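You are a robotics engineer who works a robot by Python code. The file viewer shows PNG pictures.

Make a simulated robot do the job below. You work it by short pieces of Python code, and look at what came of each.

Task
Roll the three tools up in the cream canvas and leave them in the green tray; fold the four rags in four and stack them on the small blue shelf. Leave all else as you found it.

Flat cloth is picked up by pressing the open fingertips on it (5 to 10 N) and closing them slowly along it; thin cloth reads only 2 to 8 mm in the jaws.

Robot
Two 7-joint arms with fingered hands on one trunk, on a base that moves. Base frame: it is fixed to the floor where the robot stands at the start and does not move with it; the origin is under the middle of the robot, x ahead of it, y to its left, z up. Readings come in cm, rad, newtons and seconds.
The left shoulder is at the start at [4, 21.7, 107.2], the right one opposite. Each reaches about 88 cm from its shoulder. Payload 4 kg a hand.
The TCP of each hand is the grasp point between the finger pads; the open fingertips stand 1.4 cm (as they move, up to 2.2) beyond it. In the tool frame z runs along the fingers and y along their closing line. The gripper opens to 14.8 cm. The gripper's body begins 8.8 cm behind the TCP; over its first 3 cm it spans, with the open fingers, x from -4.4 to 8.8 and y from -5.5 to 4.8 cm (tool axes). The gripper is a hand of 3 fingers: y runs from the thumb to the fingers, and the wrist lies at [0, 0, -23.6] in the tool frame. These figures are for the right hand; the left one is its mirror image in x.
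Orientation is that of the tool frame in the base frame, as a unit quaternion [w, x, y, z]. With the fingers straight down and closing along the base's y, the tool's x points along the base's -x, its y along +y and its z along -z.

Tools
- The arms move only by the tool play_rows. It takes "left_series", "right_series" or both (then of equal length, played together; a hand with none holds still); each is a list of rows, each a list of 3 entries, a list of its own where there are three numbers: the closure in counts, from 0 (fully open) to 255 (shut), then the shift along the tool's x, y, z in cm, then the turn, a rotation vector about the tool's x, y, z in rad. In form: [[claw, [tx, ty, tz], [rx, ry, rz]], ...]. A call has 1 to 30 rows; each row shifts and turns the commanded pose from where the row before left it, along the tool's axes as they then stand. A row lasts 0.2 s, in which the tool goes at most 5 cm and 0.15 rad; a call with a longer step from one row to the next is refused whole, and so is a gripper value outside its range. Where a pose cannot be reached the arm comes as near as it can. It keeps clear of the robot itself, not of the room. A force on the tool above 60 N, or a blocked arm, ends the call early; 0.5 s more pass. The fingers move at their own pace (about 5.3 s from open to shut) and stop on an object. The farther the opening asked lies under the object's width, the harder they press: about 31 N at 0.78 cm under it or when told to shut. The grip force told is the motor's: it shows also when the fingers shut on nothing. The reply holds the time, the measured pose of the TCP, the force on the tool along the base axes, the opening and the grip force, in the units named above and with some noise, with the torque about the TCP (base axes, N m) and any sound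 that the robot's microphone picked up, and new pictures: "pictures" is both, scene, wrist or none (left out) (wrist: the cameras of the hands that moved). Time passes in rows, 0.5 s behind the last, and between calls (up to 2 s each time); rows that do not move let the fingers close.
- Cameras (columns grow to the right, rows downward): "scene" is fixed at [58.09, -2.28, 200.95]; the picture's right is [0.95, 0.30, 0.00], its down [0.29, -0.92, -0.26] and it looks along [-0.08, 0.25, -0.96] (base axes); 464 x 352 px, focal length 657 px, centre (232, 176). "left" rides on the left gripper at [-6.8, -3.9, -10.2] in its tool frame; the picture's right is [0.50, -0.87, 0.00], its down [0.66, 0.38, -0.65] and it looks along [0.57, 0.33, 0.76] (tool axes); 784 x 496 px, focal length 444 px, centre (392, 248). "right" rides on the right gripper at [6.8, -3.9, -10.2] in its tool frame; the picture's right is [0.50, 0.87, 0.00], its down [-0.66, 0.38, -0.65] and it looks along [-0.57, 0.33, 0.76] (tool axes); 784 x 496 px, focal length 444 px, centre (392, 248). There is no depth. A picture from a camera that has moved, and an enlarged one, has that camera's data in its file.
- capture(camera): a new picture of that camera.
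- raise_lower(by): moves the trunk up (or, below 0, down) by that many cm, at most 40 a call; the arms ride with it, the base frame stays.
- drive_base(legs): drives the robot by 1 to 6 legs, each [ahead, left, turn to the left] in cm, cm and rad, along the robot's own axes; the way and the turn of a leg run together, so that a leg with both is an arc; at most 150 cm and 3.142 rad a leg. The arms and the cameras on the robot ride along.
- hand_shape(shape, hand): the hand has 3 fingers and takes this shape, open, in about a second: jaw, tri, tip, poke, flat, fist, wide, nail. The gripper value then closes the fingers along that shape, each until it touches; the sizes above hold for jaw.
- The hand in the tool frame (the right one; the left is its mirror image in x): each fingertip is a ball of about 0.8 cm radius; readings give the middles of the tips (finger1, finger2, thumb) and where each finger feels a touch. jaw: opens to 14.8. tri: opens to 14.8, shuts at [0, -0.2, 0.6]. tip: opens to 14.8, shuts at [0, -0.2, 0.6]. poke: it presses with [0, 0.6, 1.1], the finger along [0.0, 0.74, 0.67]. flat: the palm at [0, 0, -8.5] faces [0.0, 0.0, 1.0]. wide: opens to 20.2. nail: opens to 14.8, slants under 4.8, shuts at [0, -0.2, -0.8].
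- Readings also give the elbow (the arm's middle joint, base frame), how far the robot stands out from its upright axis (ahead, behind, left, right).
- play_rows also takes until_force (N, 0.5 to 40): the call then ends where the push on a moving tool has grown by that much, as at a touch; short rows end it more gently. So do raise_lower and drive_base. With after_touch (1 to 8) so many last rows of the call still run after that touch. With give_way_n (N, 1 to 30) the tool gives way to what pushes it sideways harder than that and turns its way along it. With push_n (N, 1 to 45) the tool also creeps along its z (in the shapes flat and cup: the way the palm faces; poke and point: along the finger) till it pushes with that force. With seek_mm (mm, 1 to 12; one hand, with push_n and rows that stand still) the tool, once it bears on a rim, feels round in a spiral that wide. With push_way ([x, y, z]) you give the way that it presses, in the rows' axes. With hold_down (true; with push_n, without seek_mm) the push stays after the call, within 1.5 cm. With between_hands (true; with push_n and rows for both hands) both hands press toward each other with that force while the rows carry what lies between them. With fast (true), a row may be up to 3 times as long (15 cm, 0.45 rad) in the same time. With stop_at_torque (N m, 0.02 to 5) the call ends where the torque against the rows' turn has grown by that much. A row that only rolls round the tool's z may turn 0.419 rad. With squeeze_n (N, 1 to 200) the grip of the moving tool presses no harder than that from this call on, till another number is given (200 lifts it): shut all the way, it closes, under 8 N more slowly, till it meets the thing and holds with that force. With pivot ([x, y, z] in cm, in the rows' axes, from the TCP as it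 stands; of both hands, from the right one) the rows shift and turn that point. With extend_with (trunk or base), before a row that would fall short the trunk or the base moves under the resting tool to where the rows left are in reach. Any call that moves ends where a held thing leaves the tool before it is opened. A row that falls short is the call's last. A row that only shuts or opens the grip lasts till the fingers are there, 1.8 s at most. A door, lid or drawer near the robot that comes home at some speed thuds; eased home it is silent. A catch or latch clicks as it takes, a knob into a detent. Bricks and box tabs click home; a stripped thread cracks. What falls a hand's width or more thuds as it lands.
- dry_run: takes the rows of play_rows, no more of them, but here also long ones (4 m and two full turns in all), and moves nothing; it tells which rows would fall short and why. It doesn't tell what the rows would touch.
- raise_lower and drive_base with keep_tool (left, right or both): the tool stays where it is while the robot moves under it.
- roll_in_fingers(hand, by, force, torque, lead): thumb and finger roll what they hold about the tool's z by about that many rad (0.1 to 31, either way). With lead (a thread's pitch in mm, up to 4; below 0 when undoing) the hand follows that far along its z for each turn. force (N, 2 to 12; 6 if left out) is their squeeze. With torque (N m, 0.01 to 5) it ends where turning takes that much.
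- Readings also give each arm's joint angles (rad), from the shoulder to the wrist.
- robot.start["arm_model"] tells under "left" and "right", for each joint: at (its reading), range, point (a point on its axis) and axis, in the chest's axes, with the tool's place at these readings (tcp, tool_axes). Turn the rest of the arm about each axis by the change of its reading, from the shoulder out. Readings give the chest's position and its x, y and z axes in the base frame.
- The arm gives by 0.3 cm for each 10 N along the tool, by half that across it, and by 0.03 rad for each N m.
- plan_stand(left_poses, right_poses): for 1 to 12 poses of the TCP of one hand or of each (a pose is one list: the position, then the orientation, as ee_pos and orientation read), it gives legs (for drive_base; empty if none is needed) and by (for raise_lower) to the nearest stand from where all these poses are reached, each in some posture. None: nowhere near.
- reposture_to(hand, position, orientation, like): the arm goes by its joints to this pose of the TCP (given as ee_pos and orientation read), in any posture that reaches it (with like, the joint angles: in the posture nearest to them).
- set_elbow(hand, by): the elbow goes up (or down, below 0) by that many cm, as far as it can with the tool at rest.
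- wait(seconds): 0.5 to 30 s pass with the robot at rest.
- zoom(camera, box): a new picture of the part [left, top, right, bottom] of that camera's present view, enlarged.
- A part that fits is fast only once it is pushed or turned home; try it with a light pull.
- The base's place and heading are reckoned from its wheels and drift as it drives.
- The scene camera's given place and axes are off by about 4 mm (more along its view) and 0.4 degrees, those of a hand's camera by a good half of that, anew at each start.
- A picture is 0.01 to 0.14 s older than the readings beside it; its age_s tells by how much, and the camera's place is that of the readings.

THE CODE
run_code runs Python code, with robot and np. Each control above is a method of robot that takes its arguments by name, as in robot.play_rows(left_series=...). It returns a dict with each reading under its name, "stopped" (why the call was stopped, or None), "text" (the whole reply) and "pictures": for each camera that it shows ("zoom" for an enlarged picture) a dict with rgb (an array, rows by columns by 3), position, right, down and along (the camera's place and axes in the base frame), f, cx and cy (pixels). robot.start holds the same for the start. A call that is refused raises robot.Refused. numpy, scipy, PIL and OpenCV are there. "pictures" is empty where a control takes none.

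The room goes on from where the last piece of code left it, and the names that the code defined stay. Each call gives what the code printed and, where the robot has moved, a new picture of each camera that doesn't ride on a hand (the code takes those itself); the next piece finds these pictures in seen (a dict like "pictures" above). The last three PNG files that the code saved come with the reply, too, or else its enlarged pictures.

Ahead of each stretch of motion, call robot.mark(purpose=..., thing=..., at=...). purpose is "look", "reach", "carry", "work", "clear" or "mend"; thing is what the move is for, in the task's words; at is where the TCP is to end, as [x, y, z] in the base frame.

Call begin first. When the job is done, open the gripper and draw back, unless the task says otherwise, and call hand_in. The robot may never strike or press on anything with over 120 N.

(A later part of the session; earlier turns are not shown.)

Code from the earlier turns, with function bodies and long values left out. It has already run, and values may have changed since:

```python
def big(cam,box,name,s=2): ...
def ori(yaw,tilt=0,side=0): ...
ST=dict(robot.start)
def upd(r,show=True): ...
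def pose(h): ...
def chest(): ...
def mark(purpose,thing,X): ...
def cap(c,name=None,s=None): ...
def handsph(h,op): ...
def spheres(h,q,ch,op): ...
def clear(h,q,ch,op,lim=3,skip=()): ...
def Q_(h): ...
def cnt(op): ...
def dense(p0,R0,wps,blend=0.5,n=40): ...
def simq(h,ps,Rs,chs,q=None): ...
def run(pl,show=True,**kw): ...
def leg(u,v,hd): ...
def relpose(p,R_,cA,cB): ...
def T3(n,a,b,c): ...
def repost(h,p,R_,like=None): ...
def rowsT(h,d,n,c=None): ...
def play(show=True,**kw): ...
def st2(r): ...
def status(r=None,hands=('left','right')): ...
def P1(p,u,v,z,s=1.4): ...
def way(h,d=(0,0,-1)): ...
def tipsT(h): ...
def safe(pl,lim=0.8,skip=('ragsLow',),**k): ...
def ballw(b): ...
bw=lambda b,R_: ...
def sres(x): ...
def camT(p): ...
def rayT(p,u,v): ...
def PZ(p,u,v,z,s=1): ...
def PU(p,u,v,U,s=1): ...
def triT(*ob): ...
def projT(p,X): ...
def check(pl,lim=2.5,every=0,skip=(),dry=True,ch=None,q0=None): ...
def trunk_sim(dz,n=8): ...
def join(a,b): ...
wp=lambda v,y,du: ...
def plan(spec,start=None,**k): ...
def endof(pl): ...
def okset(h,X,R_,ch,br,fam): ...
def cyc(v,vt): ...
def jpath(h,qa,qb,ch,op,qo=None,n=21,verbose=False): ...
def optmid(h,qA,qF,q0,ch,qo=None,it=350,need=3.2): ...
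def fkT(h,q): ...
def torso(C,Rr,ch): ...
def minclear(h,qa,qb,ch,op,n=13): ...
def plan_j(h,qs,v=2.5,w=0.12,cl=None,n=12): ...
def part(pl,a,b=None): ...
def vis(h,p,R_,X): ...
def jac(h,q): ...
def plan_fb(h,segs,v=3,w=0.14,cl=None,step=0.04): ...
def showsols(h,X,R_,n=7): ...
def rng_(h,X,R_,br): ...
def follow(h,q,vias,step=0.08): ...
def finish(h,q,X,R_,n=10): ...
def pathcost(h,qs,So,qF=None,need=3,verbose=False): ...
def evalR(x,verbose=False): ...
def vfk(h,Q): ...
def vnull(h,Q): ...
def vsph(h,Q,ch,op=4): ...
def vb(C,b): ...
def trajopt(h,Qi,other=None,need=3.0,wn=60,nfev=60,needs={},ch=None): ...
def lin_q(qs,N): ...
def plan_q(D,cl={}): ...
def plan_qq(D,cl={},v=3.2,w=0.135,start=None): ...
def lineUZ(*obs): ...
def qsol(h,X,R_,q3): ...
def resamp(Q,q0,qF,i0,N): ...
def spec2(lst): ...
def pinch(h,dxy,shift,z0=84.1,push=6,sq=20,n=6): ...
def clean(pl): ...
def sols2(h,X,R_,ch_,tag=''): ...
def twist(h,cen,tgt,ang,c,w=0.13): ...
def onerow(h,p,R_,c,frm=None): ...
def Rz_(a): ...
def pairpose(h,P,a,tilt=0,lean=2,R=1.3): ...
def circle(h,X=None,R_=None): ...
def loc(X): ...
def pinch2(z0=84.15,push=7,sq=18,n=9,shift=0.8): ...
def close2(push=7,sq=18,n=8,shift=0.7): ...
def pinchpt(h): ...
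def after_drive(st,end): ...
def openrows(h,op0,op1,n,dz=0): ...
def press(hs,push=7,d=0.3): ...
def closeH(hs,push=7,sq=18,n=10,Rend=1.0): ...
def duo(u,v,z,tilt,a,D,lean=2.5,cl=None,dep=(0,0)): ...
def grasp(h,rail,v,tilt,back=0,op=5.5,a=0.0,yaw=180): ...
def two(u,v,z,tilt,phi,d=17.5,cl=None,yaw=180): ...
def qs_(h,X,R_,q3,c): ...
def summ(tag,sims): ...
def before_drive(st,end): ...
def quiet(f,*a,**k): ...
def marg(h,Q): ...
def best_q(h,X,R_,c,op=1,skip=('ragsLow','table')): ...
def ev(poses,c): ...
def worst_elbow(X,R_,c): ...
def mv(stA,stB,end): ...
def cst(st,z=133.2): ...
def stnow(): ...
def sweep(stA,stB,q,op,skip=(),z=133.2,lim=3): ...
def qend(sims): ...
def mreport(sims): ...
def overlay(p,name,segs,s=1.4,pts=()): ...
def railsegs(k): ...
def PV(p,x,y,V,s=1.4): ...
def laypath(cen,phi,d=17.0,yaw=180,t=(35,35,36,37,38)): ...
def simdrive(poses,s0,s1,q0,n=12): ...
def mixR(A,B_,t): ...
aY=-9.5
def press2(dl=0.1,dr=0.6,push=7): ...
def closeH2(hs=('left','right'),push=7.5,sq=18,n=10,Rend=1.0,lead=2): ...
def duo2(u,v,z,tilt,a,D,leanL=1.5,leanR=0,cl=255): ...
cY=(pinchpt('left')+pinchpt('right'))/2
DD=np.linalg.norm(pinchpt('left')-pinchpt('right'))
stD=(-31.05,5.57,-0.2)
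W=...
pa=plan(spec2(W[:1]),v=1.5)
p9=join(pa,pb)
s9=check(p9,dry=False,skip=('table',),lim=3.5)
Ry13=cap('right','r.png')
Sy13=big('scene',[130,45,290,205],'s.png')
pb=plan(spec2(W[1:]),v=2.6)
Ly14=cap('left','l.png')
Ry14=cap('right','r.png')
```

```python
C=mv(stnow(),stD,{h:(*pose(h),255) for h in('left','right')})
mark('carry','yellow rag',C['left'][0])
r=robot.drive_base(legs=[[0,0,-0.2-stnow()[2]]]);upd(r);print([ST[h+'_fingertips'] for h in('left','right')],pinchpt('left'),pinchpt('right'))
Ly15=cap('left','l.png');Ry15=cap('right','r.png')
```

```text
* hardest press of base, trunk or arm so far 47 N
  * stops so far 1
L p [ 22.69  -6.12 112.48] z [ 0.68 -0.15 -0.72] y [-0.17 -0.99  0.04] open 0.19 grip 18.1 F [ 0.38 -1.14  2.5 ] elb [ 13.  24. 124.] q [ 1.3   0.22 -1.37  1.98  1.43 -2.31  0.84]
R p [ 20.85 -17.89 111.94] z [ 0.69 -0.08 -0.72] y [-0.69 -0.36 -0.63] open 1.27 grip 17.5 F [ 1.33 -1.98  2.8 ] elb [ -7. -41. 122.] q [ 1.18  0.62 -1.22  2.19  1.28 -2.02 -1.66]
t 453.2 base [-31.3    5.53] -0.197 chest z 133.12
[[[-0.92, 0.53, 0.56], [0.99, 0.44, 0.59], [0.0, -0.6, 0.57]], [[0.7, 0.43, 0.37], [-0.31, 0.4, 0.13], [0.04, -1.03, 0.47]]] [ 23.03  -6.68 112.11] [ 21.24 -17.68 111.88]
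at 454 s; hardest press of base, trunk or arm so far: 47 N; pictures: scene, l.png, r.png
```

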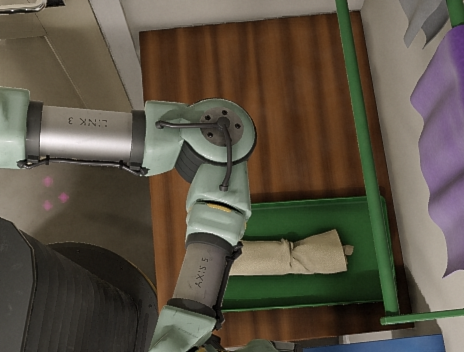

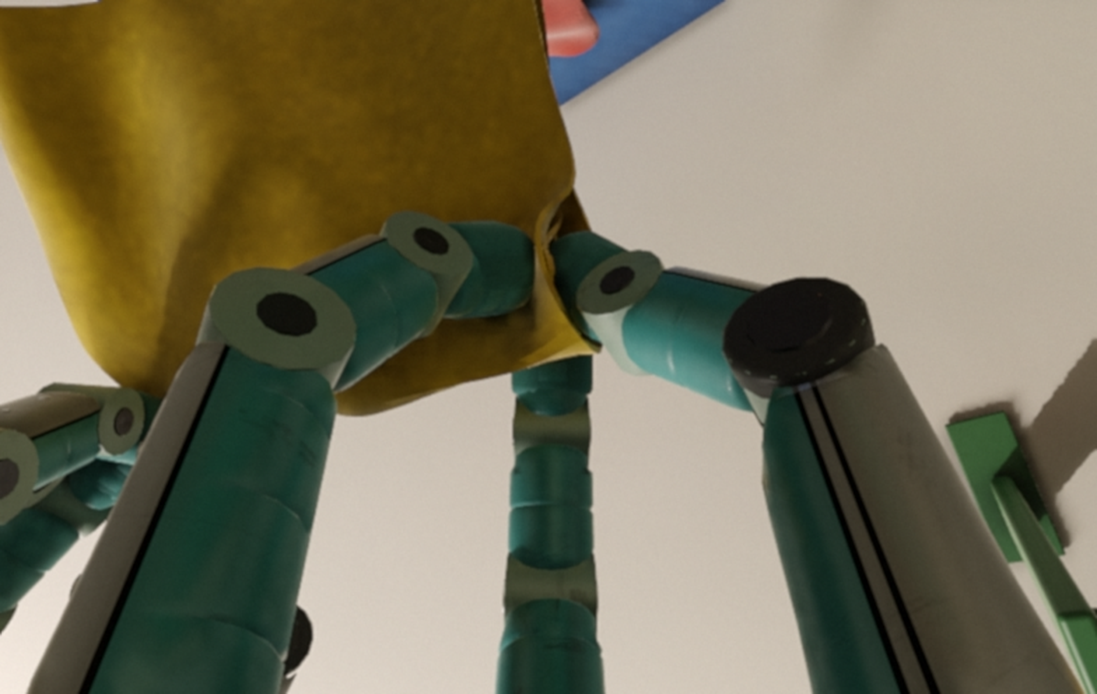

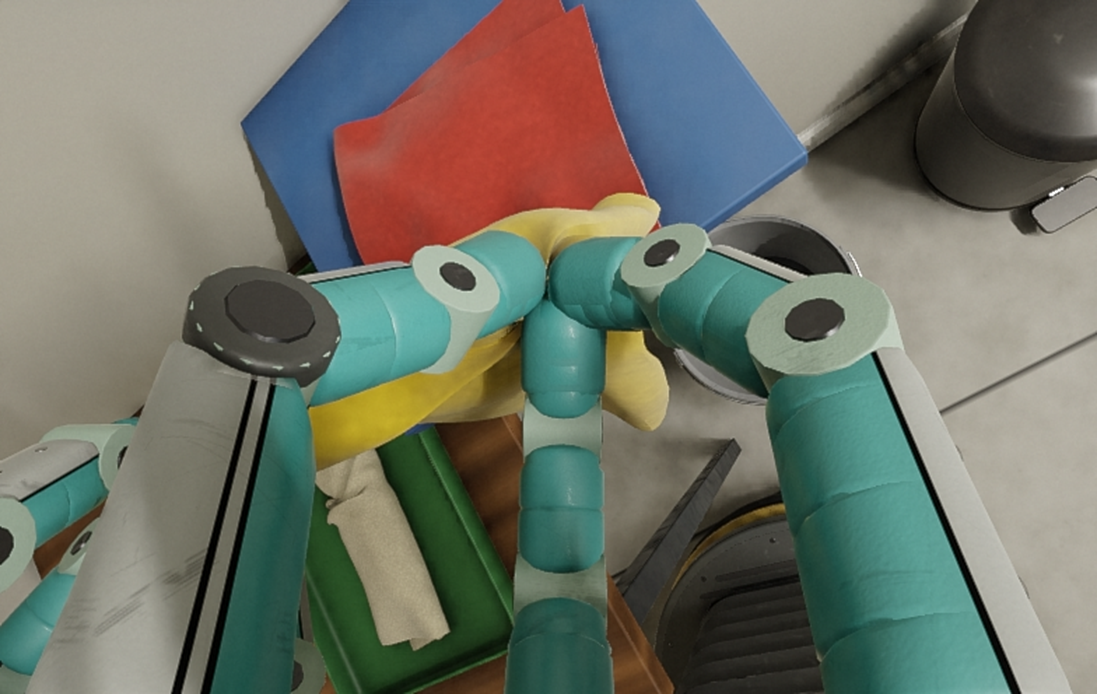

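```python
Ly15=cap('left','l.png');Ry15=cap('right','r.png')
print('shelf corners',PZ(Ry15,241,123,95.7,1.4).round(1),PZ(Ry15,807,157,95.7,1.4).round(1))
print('red',[PZ(Ry15,x,y,96.6,1.4).round(1) for x,y in((336,128),(584,7),(650,200),(362,260))])
print('near flap right corner (before turn)',triT((Ly14,35,37,1.4),(Ry14,655,380,1.4)),(pinchpt('right')))
```

```text
shelf corners [45.9 -1.5 95.7] [ 23.8 -25.5  95.7]
red [array([40.1, -7.5, 96.6]), array([ 35.3, -21.7,  96.6]), array([ 26.1, -19.4,  96.6]), array([33.1, -5. , 96.6])]
near flap right corner (before turn) (array([ 22.55,  16.98, 100.59]), [0.09, 0.09]) [ 21.24 -17.68 111.88]
at 454 s; hardest press of base, trunk or arm so far: 47 N; pictures: l.png, r.png
```

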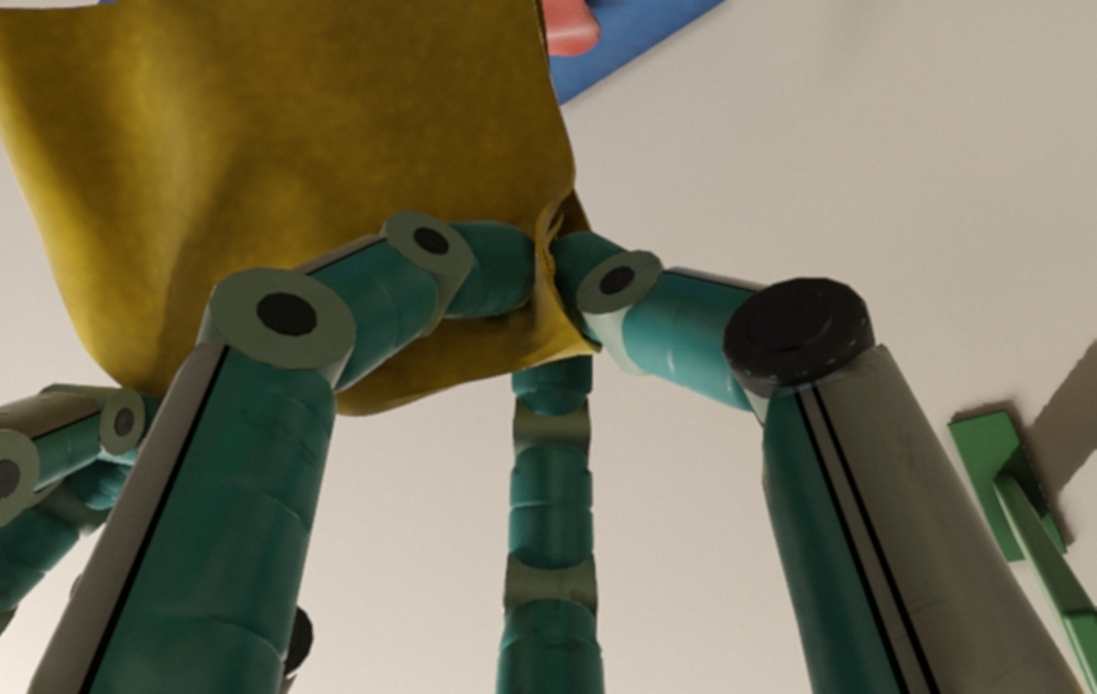

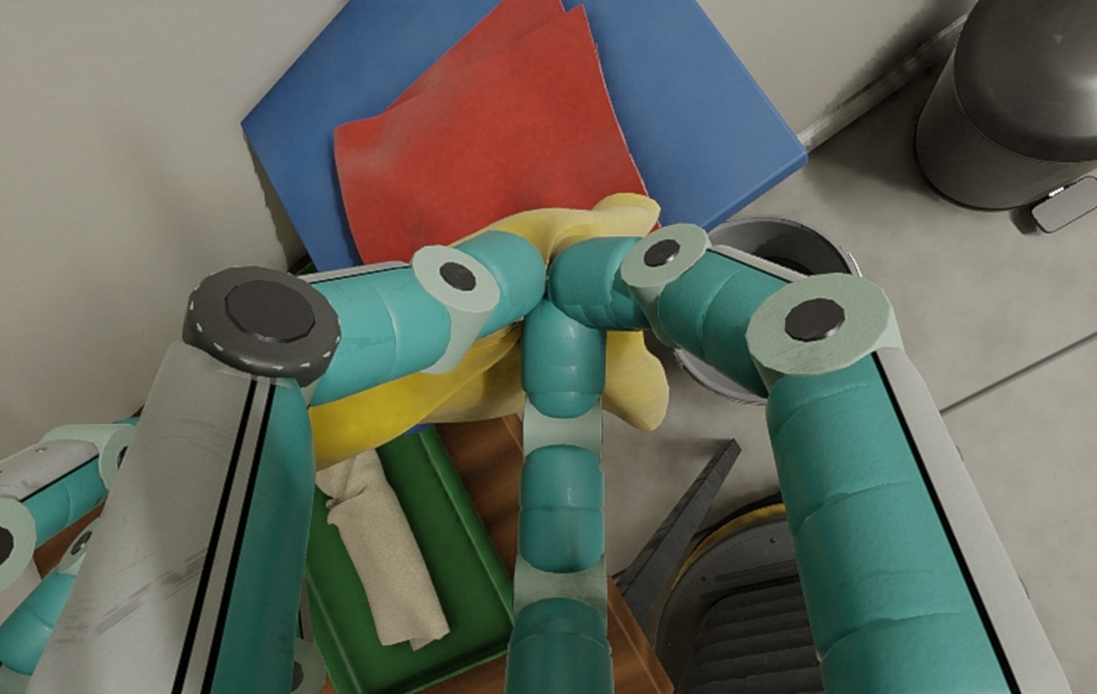

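```python
def onsph(p,x,y,c,R_,s=1.4):
    o,d=rayT(p,x/s,y/s);d=d/np.linalg.norm(d);b=d@(c-o);h=b*b-((c-o)@(c-o)-R_*R_);return o+d*(b+np.sqrt(max(h,0)))
pr=pinchpt('right');pl_=pinchpt('left')
for R_ in(11,11.8):
    print(R_,'near R',(onsph(Ry15,655,428,pr,R_)-pr).round(1),'far R',(onsph(Ry15,658,205,pr,R_)-pr).round(1))
for R_ in(12,13): print('near bottom edge (left cam)',(onsph(Ly15,0,8,pr,R_)-pr).round(1),(onsph(Ly15,97,2,pr,R_)-pr).round(1))
Sx2=big('scene',[190,300,400,352],'s.png',1)
```

```text
11 near R [ -3.7   2.  -10.2] far R [  3.   -2.4 -10.3]
11.8 near R [ -3.7   2.3 -11. ] far R [  3.3  -2.3 -11.1]
near bottom edge (left cam) [ -2.9   1.7 -11.5] [ -1.3   3.1 -11.5]
near bottom edge (left cam) [ -2.3   0.3 -12.8] [ -0.5   1.8 -12.9]
at 454 s; hardest press of base, trunk or arm so far: 47 N; pictures: s.png
```

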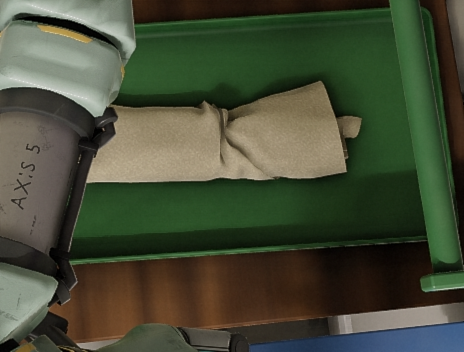

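```python
def duo3(L_,R__,tilt,a=0,leanL=2.5,leanR=2.5,cl=255):
    o={}
    for h,P,ln in(('left',L_,leanL),('right',R__,leanR)):
        R_=Rz_(a)@ori(-90 if h=='left' else 210,tilt,-ln if h=='left' else ln);t=np.array(ST[h+'_fingertips']);off=(t[0]+t[1])/2 if h=='left' else (t[1]+t[2])/2
        o[h]=(np.array(P,float)-R_@off,R_,cl)
    return o
vL,vR=-8.2,-18.9
Ws=[duo3((33,vL+0.4,110.5),(33,vR+0.2,111.3),46,-2),duo3((39.5,vL,108.6),(40.5,vR,109.8),46,3),duo3((39.5,vL,106.0),(40.3,vR,107.2),45,3),duo3((36.5,vL,105.6),(36.5,vR,106.8),43,0),
    duo3((34,vL,103.7),(33.4,vR,104.5),41,-1),duo3((31.5,vL,101.4),(30.4,vR,101.6),40,-2),duo3((29.6,vL,99.9),(28.2,vR,99.7),39,-3),duo3((28.2,vL,99.1),(26.6,vR,98.7),38,-4)]
pA=plan(spec2(Ws[:3]),v=2.8,blend=0.3);pB=plan(spec2(Ws[3:]),v=1.5,blend=0.3,start=endof(pA));p10=join(pA,pB)
s10=check(p10,skip=('table',),lim=3);mreport(s10);print(len(pA['left']['rows']),len(pB['left']['rows']))
```

```text
left 22 rows; end q [ 1.1   0.15 -1.4   1.55  1.04 -1.86  0.49] elb [  9.94  21.85 117.26] maxerr 0.02 close: {}
right 22 rows; end q [ 0.97  0.56 -1.21  1.76  0.99 -1.5  -2.21] elb [ -8.   -38.71 115.8 ] maxerr 0.02 close: {}
dry: ['every row is in reach']
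arm-arm (1.6, 'wrist', 'wrist', 11)
    left min margin 0.45 joint 2 row 9
    right min margin 0.3 joint 7 row 9
9 13
at 454 s; hardest press of base, trunk or arm so far: 47 N; pictures: scene
```

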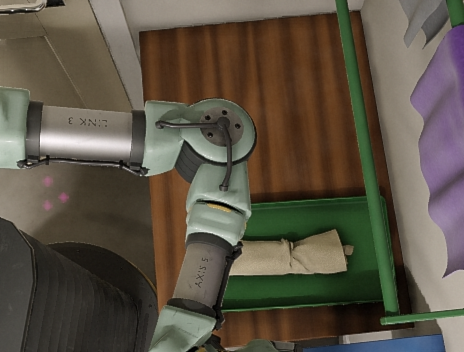

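```python
mark('carry','yellow rag',Ws[-1]['left'][0])
r=run(pA,pictures='none');print([ST[h+'_fingertips'] for h in('left','right')])
Ly16=cap('left','l.png');Ry16=cap('right','r.png')
```

```text
* hardest press of base, trunk or arm so far 47 N
  * stops so far 1
L p [ 39.03  -7.79 106.44] z [ 0.71  0.01 -0.7 ] y [ 0.06 -1.    0.05] open 0.19 grip 18.0 F [ 1.33 -0.45  3.3 ] elb [ 11.  18. 123.] q [ 1.26  0.06 -1.35  1.2   0.96 -1.71  0.36]
R p [ 40.   -19.23 107.31] z [ 0.71  0.07 -0.7 ] y [-0.58 -0.5  -0.64] open 1.27 grip 18.1 F [ 0.83 -1.87  2.6 ] elb [ -2. -34. 122.] q [ 1.2   0.39 -1.17  1.3   1.08 -1.2  -2.67]
t 456.0 base [-31.3    5.53] -0.197 chest z 133.12
[[[-0.92, 0.53, 0.56], [0.99, 0.44, 0.59], [0.0, -0.6, 0.57]], [[0.7, 0.43, 0.37], [-0.31, 0.4, 0.13], [0.04, -1.03, 0.47]]]
at 456 s; hardest press of base, trunk or arm so far: 47 N; pictures: scene, l.png, r.png
```

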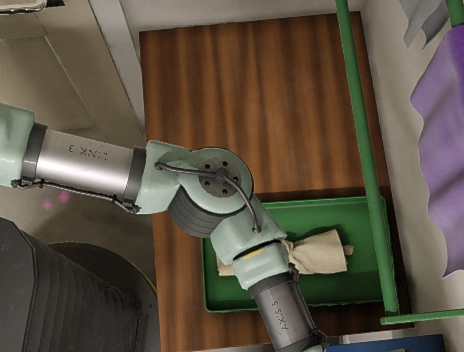

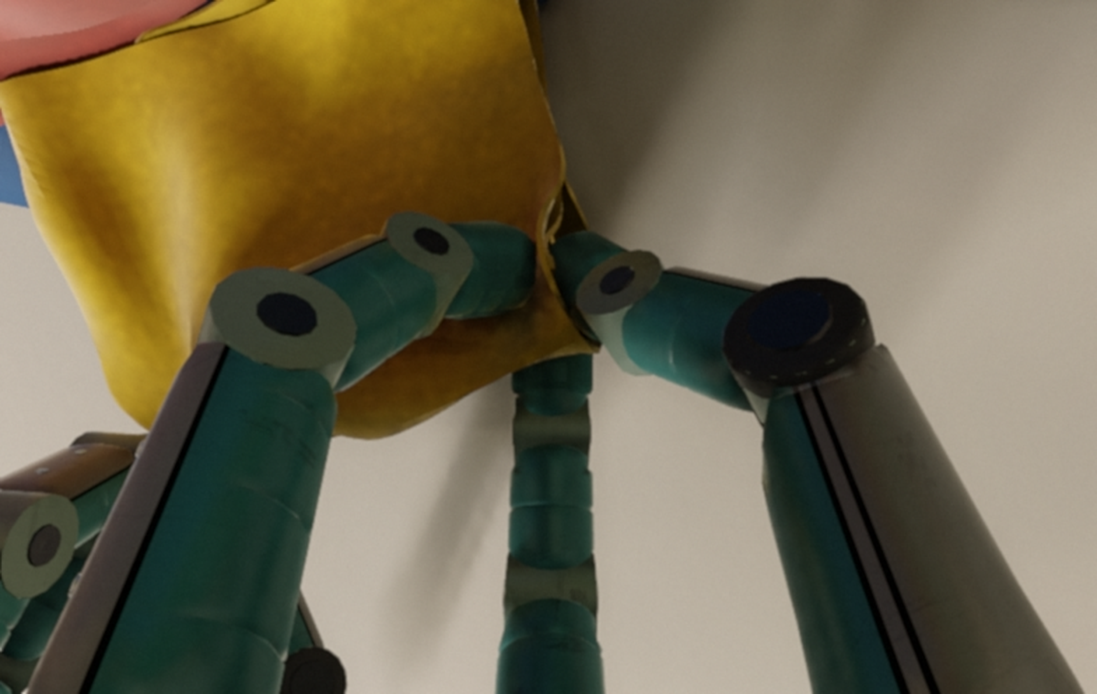

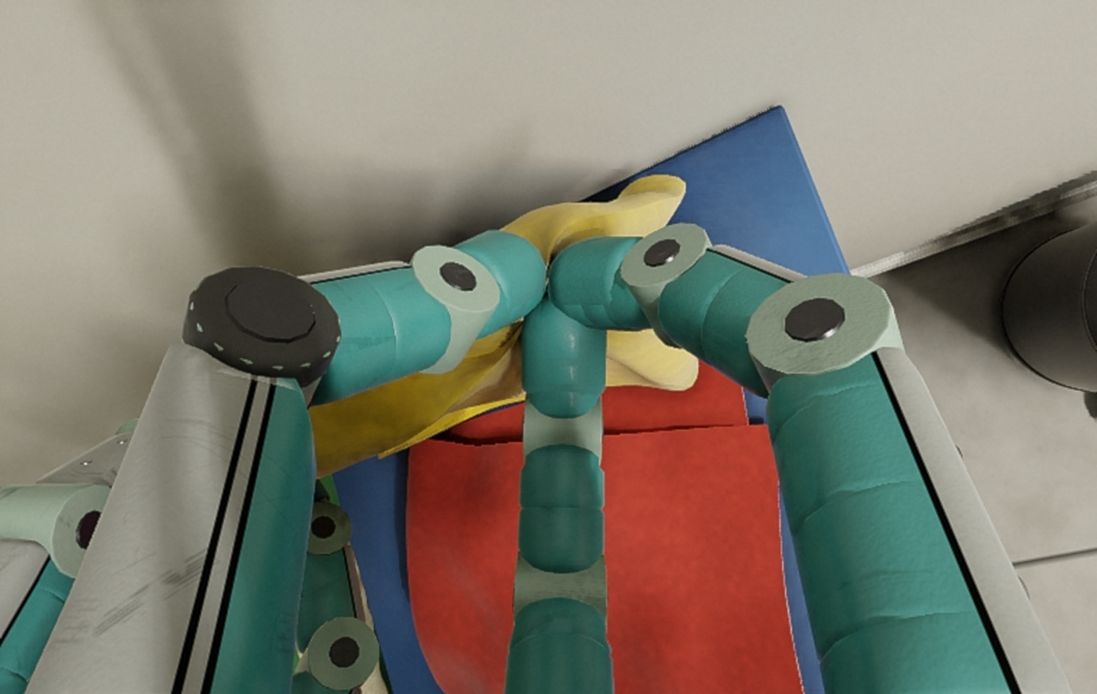

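```python
print([PZ(Ry16,x,y,96.2,1.4).round(1) for x,y in((695,380),(520,402),(680,185),(410,445),(768,425))])
r=run(part(pB,0,9),pictures='none')
Ly17=cap('left','l.png');Ry17=cap('right','r.png');print(pinchpt('left'),pinchpt('right'))
```

```text
[array([ 37.7, -19.5,  96.2]), array([ 39.1, -12.5,  96.2]), array([ 44.7, -21.4,  96.2]), array([38.9, -6.6, 96.2]), array([ 35.5, -21.4,  96.2])]
  * hardest press of base, trunk or arm so far 47 N
  * stops so far 1
L p [ 31.1   -7.7  101.85] z [ 0.64 -0.05 -0.76] y [-0.03 -1.    0.04] open 0.19 grip 18.0 F [ 1.38 -0.59  3.6 ] elb [ 10.  21. 119.] q [ 1.15  0.13 -1.37  1.49  1.04 -1.87  0.47]
R p [ 30.04 -19.2  101.73] z [ 0.64  0.02 -0.77] y [-0.68 -0.45 -0.58] open 1.27 grip 18.0 F [ 1.66 -2.23  2.6 ] elb [ -6. -38. 118.] q [ 1.05  0.54 -1.2   1.68  1.03 -1.44 -2.31]
t 458.8 base [-31.3    5.53] -0.197 chest z 133.14
[ 31.48  -8.21 101.45] [ 30.39 -18.93 101.65]
at 459 s; hardest press of base, trunk or arm so far: 47 N; pictures: scene, l.png, r.png
```

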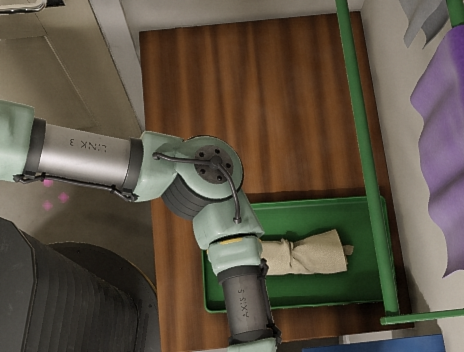

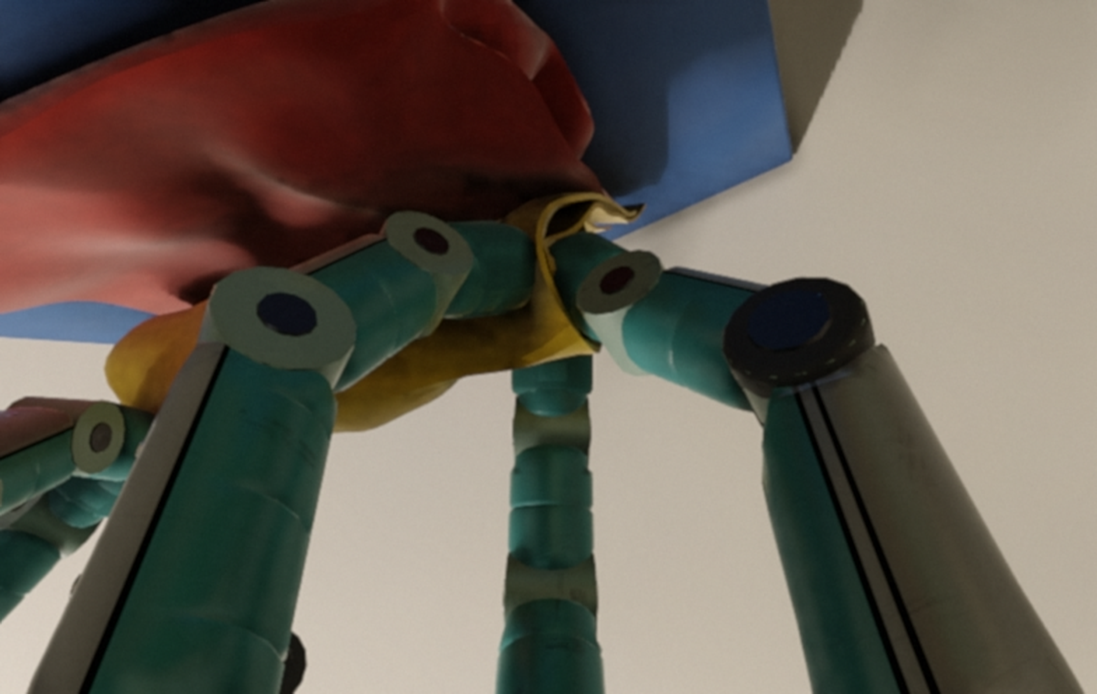

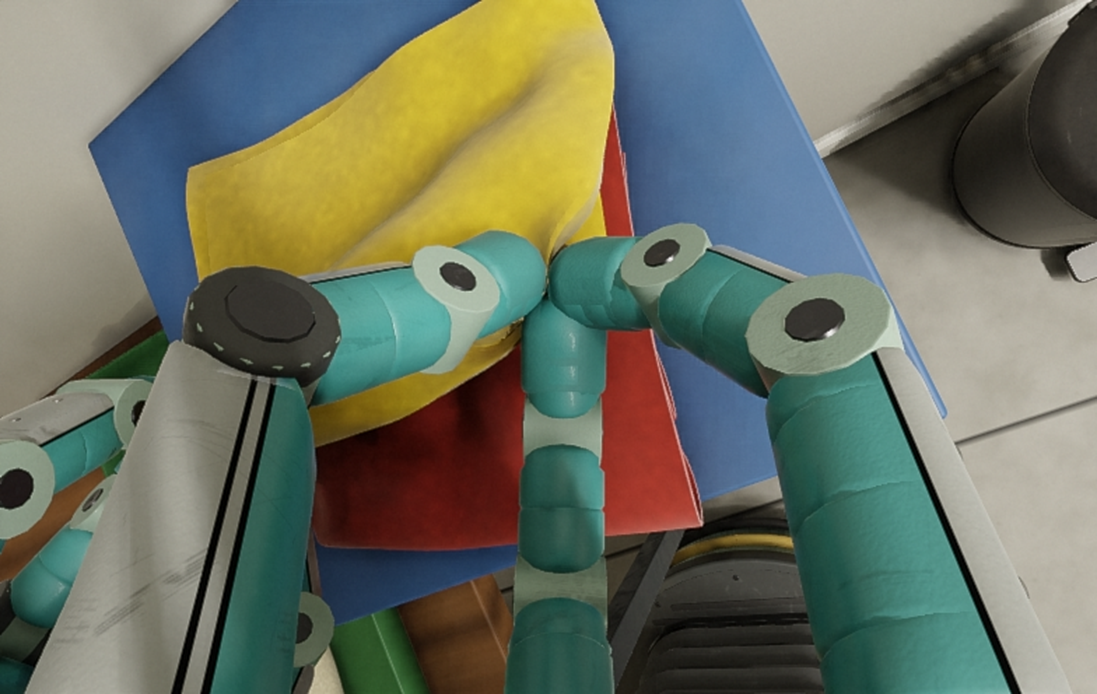

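```python
print([PZ(Ry17,x,y,97,1.4).round(1) for x,y in((190,168),(370,75),(470,5),(612,55))],'red front',[PZ(Ry17,x,y,96.8,1.4).round(1) for x,y in((702,525),(450,550),(320,545))])
r=run(part(pB,9),until_force=6,pictures='none')
Ly18=cap('left','l.png');Ry18=cap('right','r.png');print(pinchpt('left'),pinchpt('right'))
```

```text
[array([41.2, -7.2, 97. ]), array([ 39.8, -15.3,  97. ]), array([ 39.6, -19.1,  97. ]), array([ 36. , -22.1,  97. ])] red front [array([ 23.5, -18.9,  96.8]), array([ 25.2, -10.8,  96.8]), array([26.9, -5.8, 96.8])]
  * hardest press of base, trunk or arm so far 47 N
  * stops so far 1
L p [27.87 -7.73 99.54] z [ 0.61 -0.08 -0.79] y [-0.07 -1.    0.04] open 0.19 grip 17.5 F [ 0.54 -0.77  3.4 ] elb [ 10.  22. 117.] q [ 1.11  0.15 -1.41  1.57  1.05 -1.89  0.52]
R p [ 26.25 -19.15  98.83] z [ 0.62 -0.01 -0.79] y [-0.71 -0.42 -0.56] open 1.27 grip 18.8 F [ 0.93 -1.91  2.3 ] elb [ -8. -39. 116.] q [ 0.98  0.57 -1.22  1.79  1.   -1.51 -2.18]
t 461.3 base [-31.3    5.53] -0.197 chest z 133.06
[28.22 -8.26 99.13] [ 26.62 -18.9   98.73]
at 461 s; hardest press of base, trunk or arm so far: 47 N; pictures: scene, l.png, r.png
```

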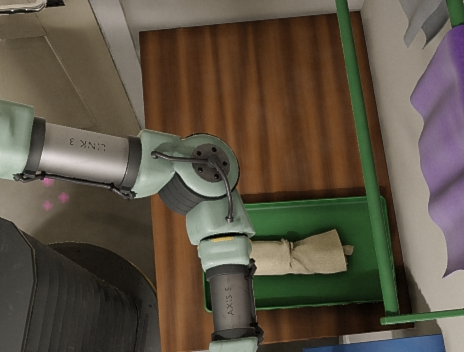

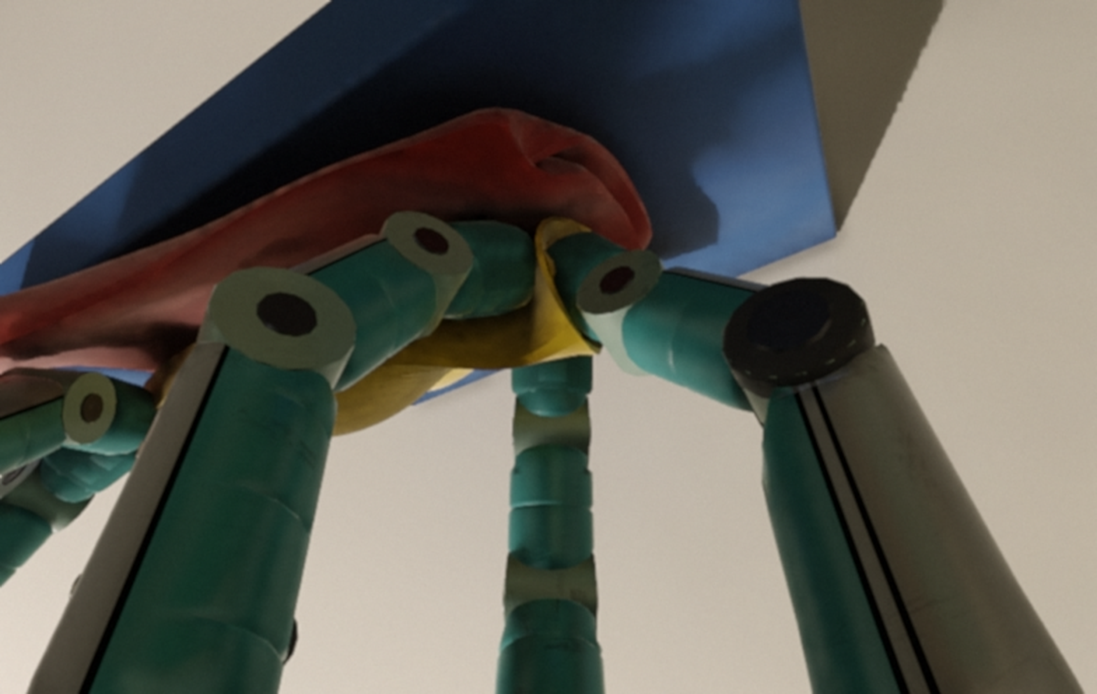

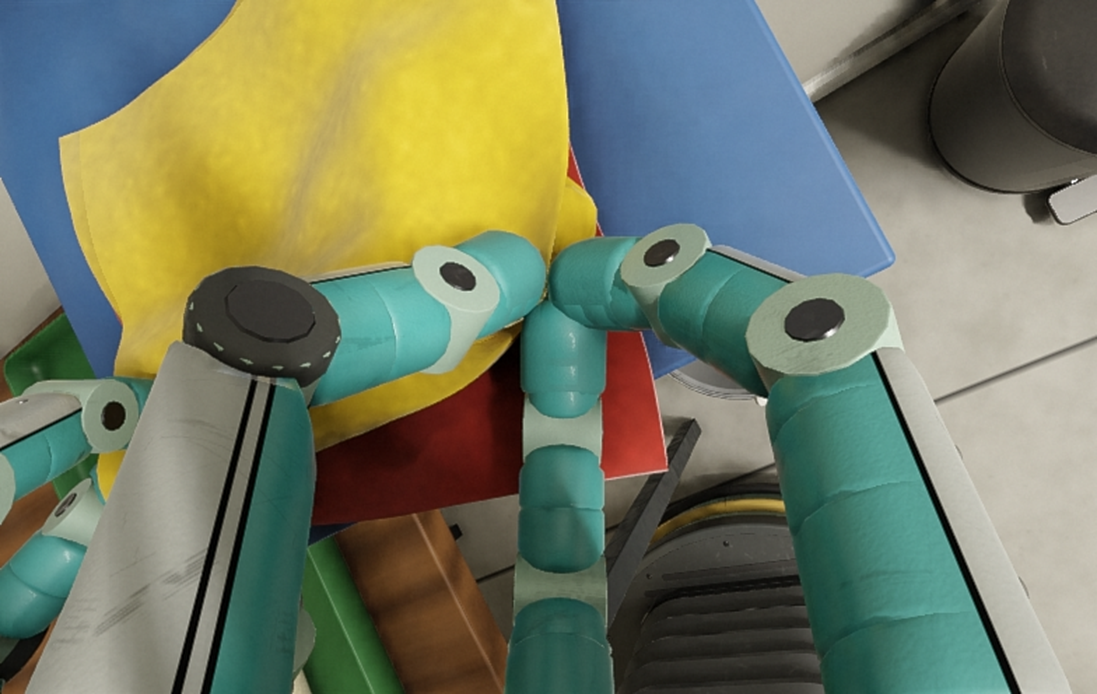

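```python
print('red corner',triT((Ry17,702,525,1.4),(Ry18,667,470,1.4)),[PZ(Ry18,667,470,z,1.4).round(1) for z in(96,96.8,97.5)],[PZ(Ry17,702,525,z,1.4).round(1) for z in(96,96.8,97.5)])
print('shelf front',PZ(Ry18,893,260,95.7,1.4).round(1),PZ(Ry18,690,350,95.7,1.4).round(1),PZ(Ry17,945,415,95.7,1.4).round(1))
print('yellow far-left',[PZ(Ry18,60,137,z,1.4).round(1) for z in(96.3,97)],'near bulge',PZ(Ry18,592,205,97,1.4).round(1))
print('red loop corner',triT((Ly17,593,130,1.4),(Ly18,650,235,1.4)))
```

```text
red corner (array([ 17.5 , -13.19,  77.08]), [0.07, 0.07]) [array([ 21.7, -19. ,  96. ]), array([ 21.9, -19.2,  96.8]), array([ 22. , -19.5,  97.5])] [array([ 23.2, -18.7,  96. ]), array([ 23.5, -18.9,  96.8]), array([ 23.7, -19.1,  97.5])]
shelf front [ 23.9 -25.5  95.7] [ 24.1 -20.8  95.7] [ 23.9 -25.5  95.7]
yellow far-left [array([39.7, -5.6, 96.3]), array([39. , -6.4, 97. ])] near bulge [ 28.1 -20.6  97. ]
red loop corner (array([36.02, -6.67, 95.8 ]), [0.17, 0.17])
at 461 s; hardest press of base, trunk or arm so far: 47 N; pictures: none, as the robot has not moved
```

```python
mark('mend','red rag',pose('right')[0]+[2.4,0,-1.5])
r=play(left_series=rowsT('left',[0.3,0,-1.95],6),right_series=rowsT('right',[0.3,0,-1.7],6),until_force=3,pictures='none')
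print(tipsT('left'),tipsT('right'))
Ly19=cap('left','l.png');Ry19=cap('right','r.png')
```

```text
STOPPED: stopped in row 4 (right hand): the force on the tool changed by as much as was asked; the commanded pose now lies on the row's line, as far along as the tool got
  * hardest press of base, trunk or arm so far 47 N
  * stops so far 1
L p [27.94 -7.71 99.02] z [ 0.61 -0.08 -0.79] y [-0.07 -1.    0.04] open 0.19 grip 18.0 F [ 0.08 -0.58  3.  ] elb [ 10.  22. 117.] q [ 1.1   0.15 -1.41  1.56  1.04 -1.87  0.51]
R p [ 26.28 -19.13  98.44] z [ 0.62 -0.01 -0.79] y [-0.72 -0.42 -0.56] open 1.27 grip 18.4 F [ 0.28 -2.4   4.1 ] elb [ -8. -39. 116.] q [ 0.98  0.57 -1.22  1.78  0.99 -1.5  -2.19]
t 462.6 base [-31.3    5.53] -0.197 chest z 133.06
[[27.52 -8.26 98.04]
 [29.05 -8.22 99.19]
 [28.33 -7.16 98.55]] [[ 26.47 -19.89  98.23]
 [ 25.97 -19.02  98.03]
 [ 27.32 -18.74  98.65]]
at 463 s; hardest press of base, trunk or arm so far: 47 N; pictures: scene, l.png, r.png
```

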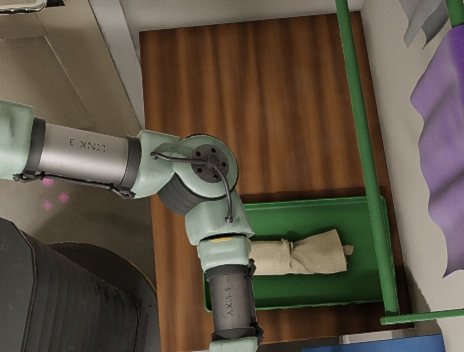

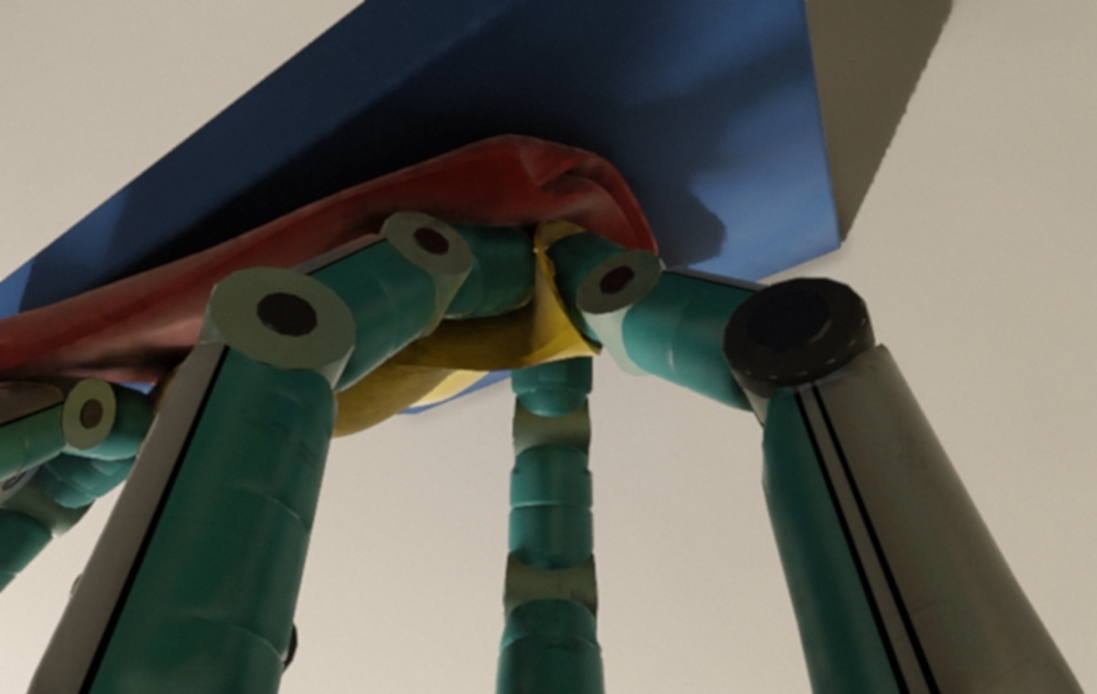

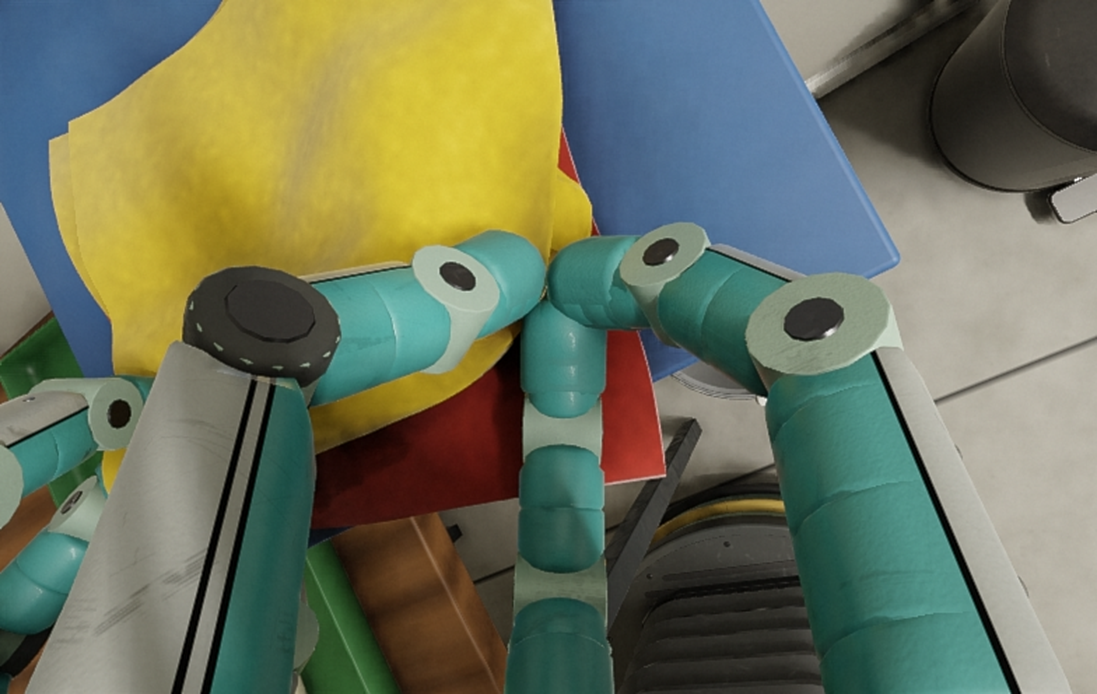

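```python
r=play(left_series=rowsT('left',[1.9,0,-0.35],5),right_series=rowsT('right',[2.5,0,-0.08],5),until_force=8,pictures='none')
Ly20=cap('left','l.png');Ry20=cap('right','r.png')
```

```text
* hardest press of base, trunk or arm so far 47 N
  * stops so far 1
L p [29.81 -7.76 98.77] z [ 0.61 -0.08 -0.79] y [-0.07 -1.    0.04] open 0.19 grip 18.2 F [ 0.52 -1.09  3.3 ] elb [ 10.  22. 118.] q [ 1.12  0.14 -1.41  1.49  1.01 -1.79  0.44]
R p [ 28.74 -19.17  98.38] z [ 0.62 -0.01 -0.79] y [-0.71 -0.42 -0.56] open 1.27 grip 17.5 F [-0.42 -1.24  2.9 ] elb [ -7. -38. 116.] q [ 1.01  0.53 -1.22  1.67  0.99 -1.45 -2.25]
t 464.3 base [-31.3    5.53] -0.197 chest z 133.06
at 464 s; hardest press of base, trunk or arm so far: 47 N; pictures: scene, l.png, r.png
```

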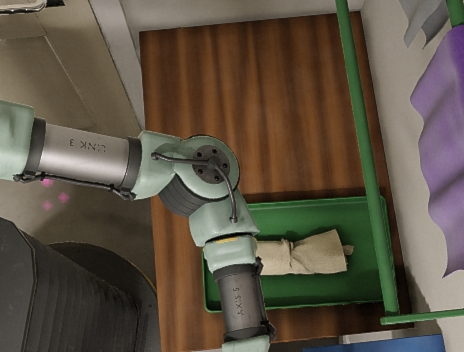

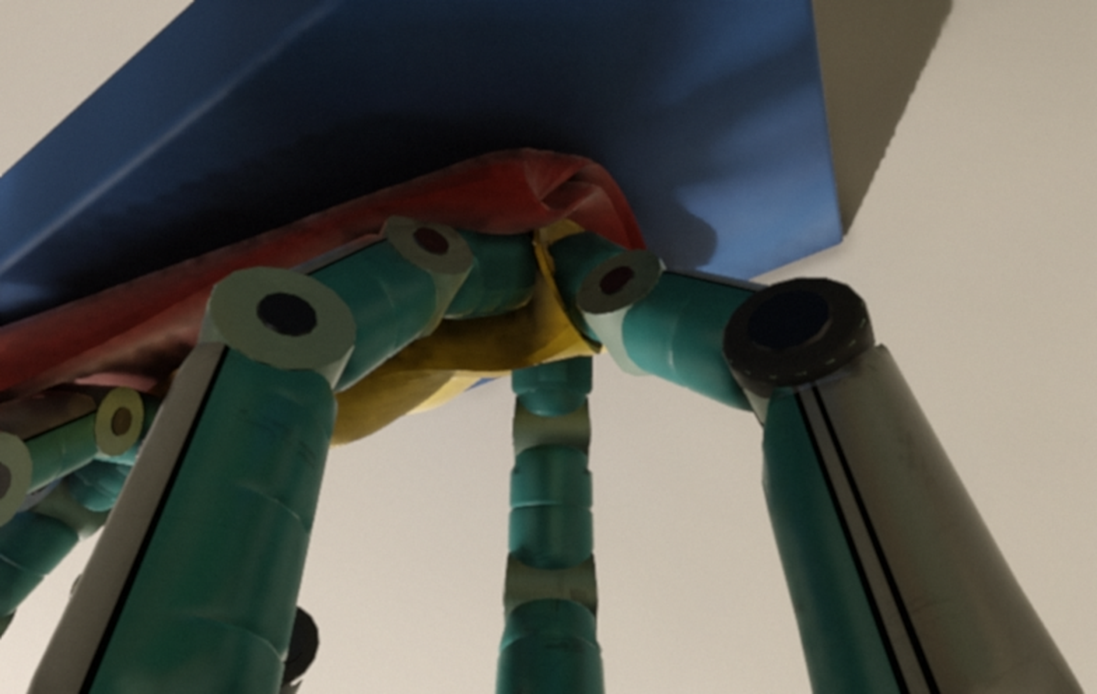

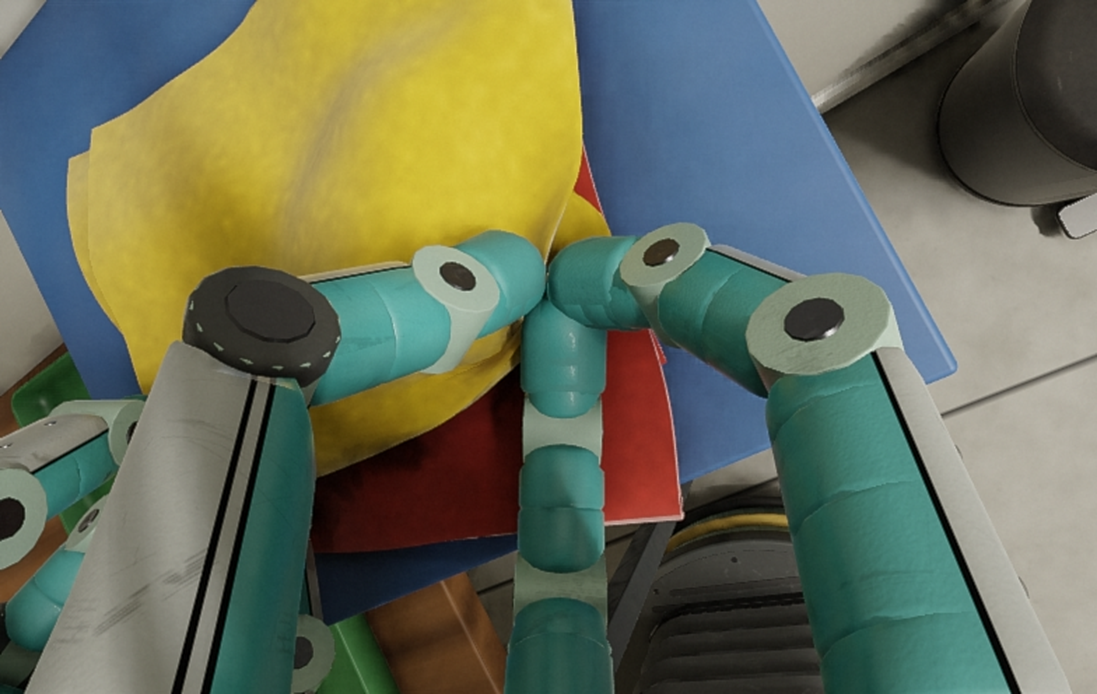

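```python
print([PZ(Ry20,682,517,z,1.4).round(1) for z in(96,96.8,97.5)],triT((Ry18,667,470,1.4),(Ry19,666,477,1.4)))
print('front',[PZ(Ry20,x,y,96.8,1.4).round(1) for x,y in((520,532),(320,555))],'shelf',PZ(Ry20,700,477,95.7,1.4).round(1),PZ(Ry20,330,622,95.7,1.4).round(1))
print('yellow far-left',PZ(Ry20,92,130,96.8,1.4).round(1),PZ(Ry20,68,160,96.8,1.4).round(1))
Sx3=big('scene',[190,300,400,352],'s.png',1)
```

```text
[array([ 23.1, -18.9,  96. ]), array([ 23.3, -19.2,  96.8]), array([ 23.6, -19.4,  97.5])] (array([ 22.12, -19.62,  97.96]), [0.02, 0.02])
front [array([ 24.4, -15.2,  96.8]), array([26. , -8.9, 96.8])] shelf [ 23.8 -19.7  95.7] [23.8 -6.8 95.7]
yellow far-left [40.6 -8.1 96.8] [40.5 -6.6 96.8]
at 464 s; hardest press of base, trunk or arm so far: 47 N; pictures: s.png
```

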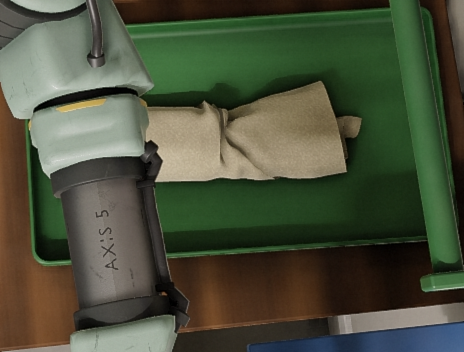

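```python
c=int(cnt(2.8));P={h:pose(h) for h in('left','right')}
def rowsW(h,ds,c): return [[c,[float(x) for x in P[h][1].T@np.array(d,float)],[0,0,0]] for d in ds]
ds=[(-0.1,0,0.35),(-0.1,0,0.35),(0,0,0),(-0.7,0,0.3),(-1.4,0,0.7),(-1.8,0,1.5),(-1.3,0,3),(-0.5,0,3.5),(0,0,2)]
mark('clear','yellow rag',P['left'][0]+np.sum(ds,0))
r=play(left_series=rowsW('left',ds,c),right_series=rowsW('right',ds,c),pictures='none')
Ly21=cap('left','l.png');Ry21=cap('right','r.png')
```

```text
* hardest press of base, trunk or arm so far 47 N
  * stops so far 1
L p [ 23.92  -7.76 110.44] z [ 0.61 -0.08 -0.79] y [-0.07 -1.    0.05] open 2.94 grip 0.0 F [ 0.76 -0.76  2.4 ] elb [ 12.  21. 123.] q [ 1.26  0.14 -1.32  1.8   1.47 -2.31  0.83]
R p [ 22.84 -19.16 110.03] z [ 0.62 -0.01 -0.79] y [-0.72 -0.42 -0.56] open 2.73 grip 0.1 F [ 0.56 -1.76  1.9 ] elb [ -7. -42. 123.] q [ 1.19  0.65 -1.2   2.04  1.33 -1.81 -1.96]
t 466.8 base [-31.3    5.53] -0.197 chest z 133.06
at 467 s; hardest press of base, trunk or arm so far: 47 N; pictures: scene, l.png, r.png
```

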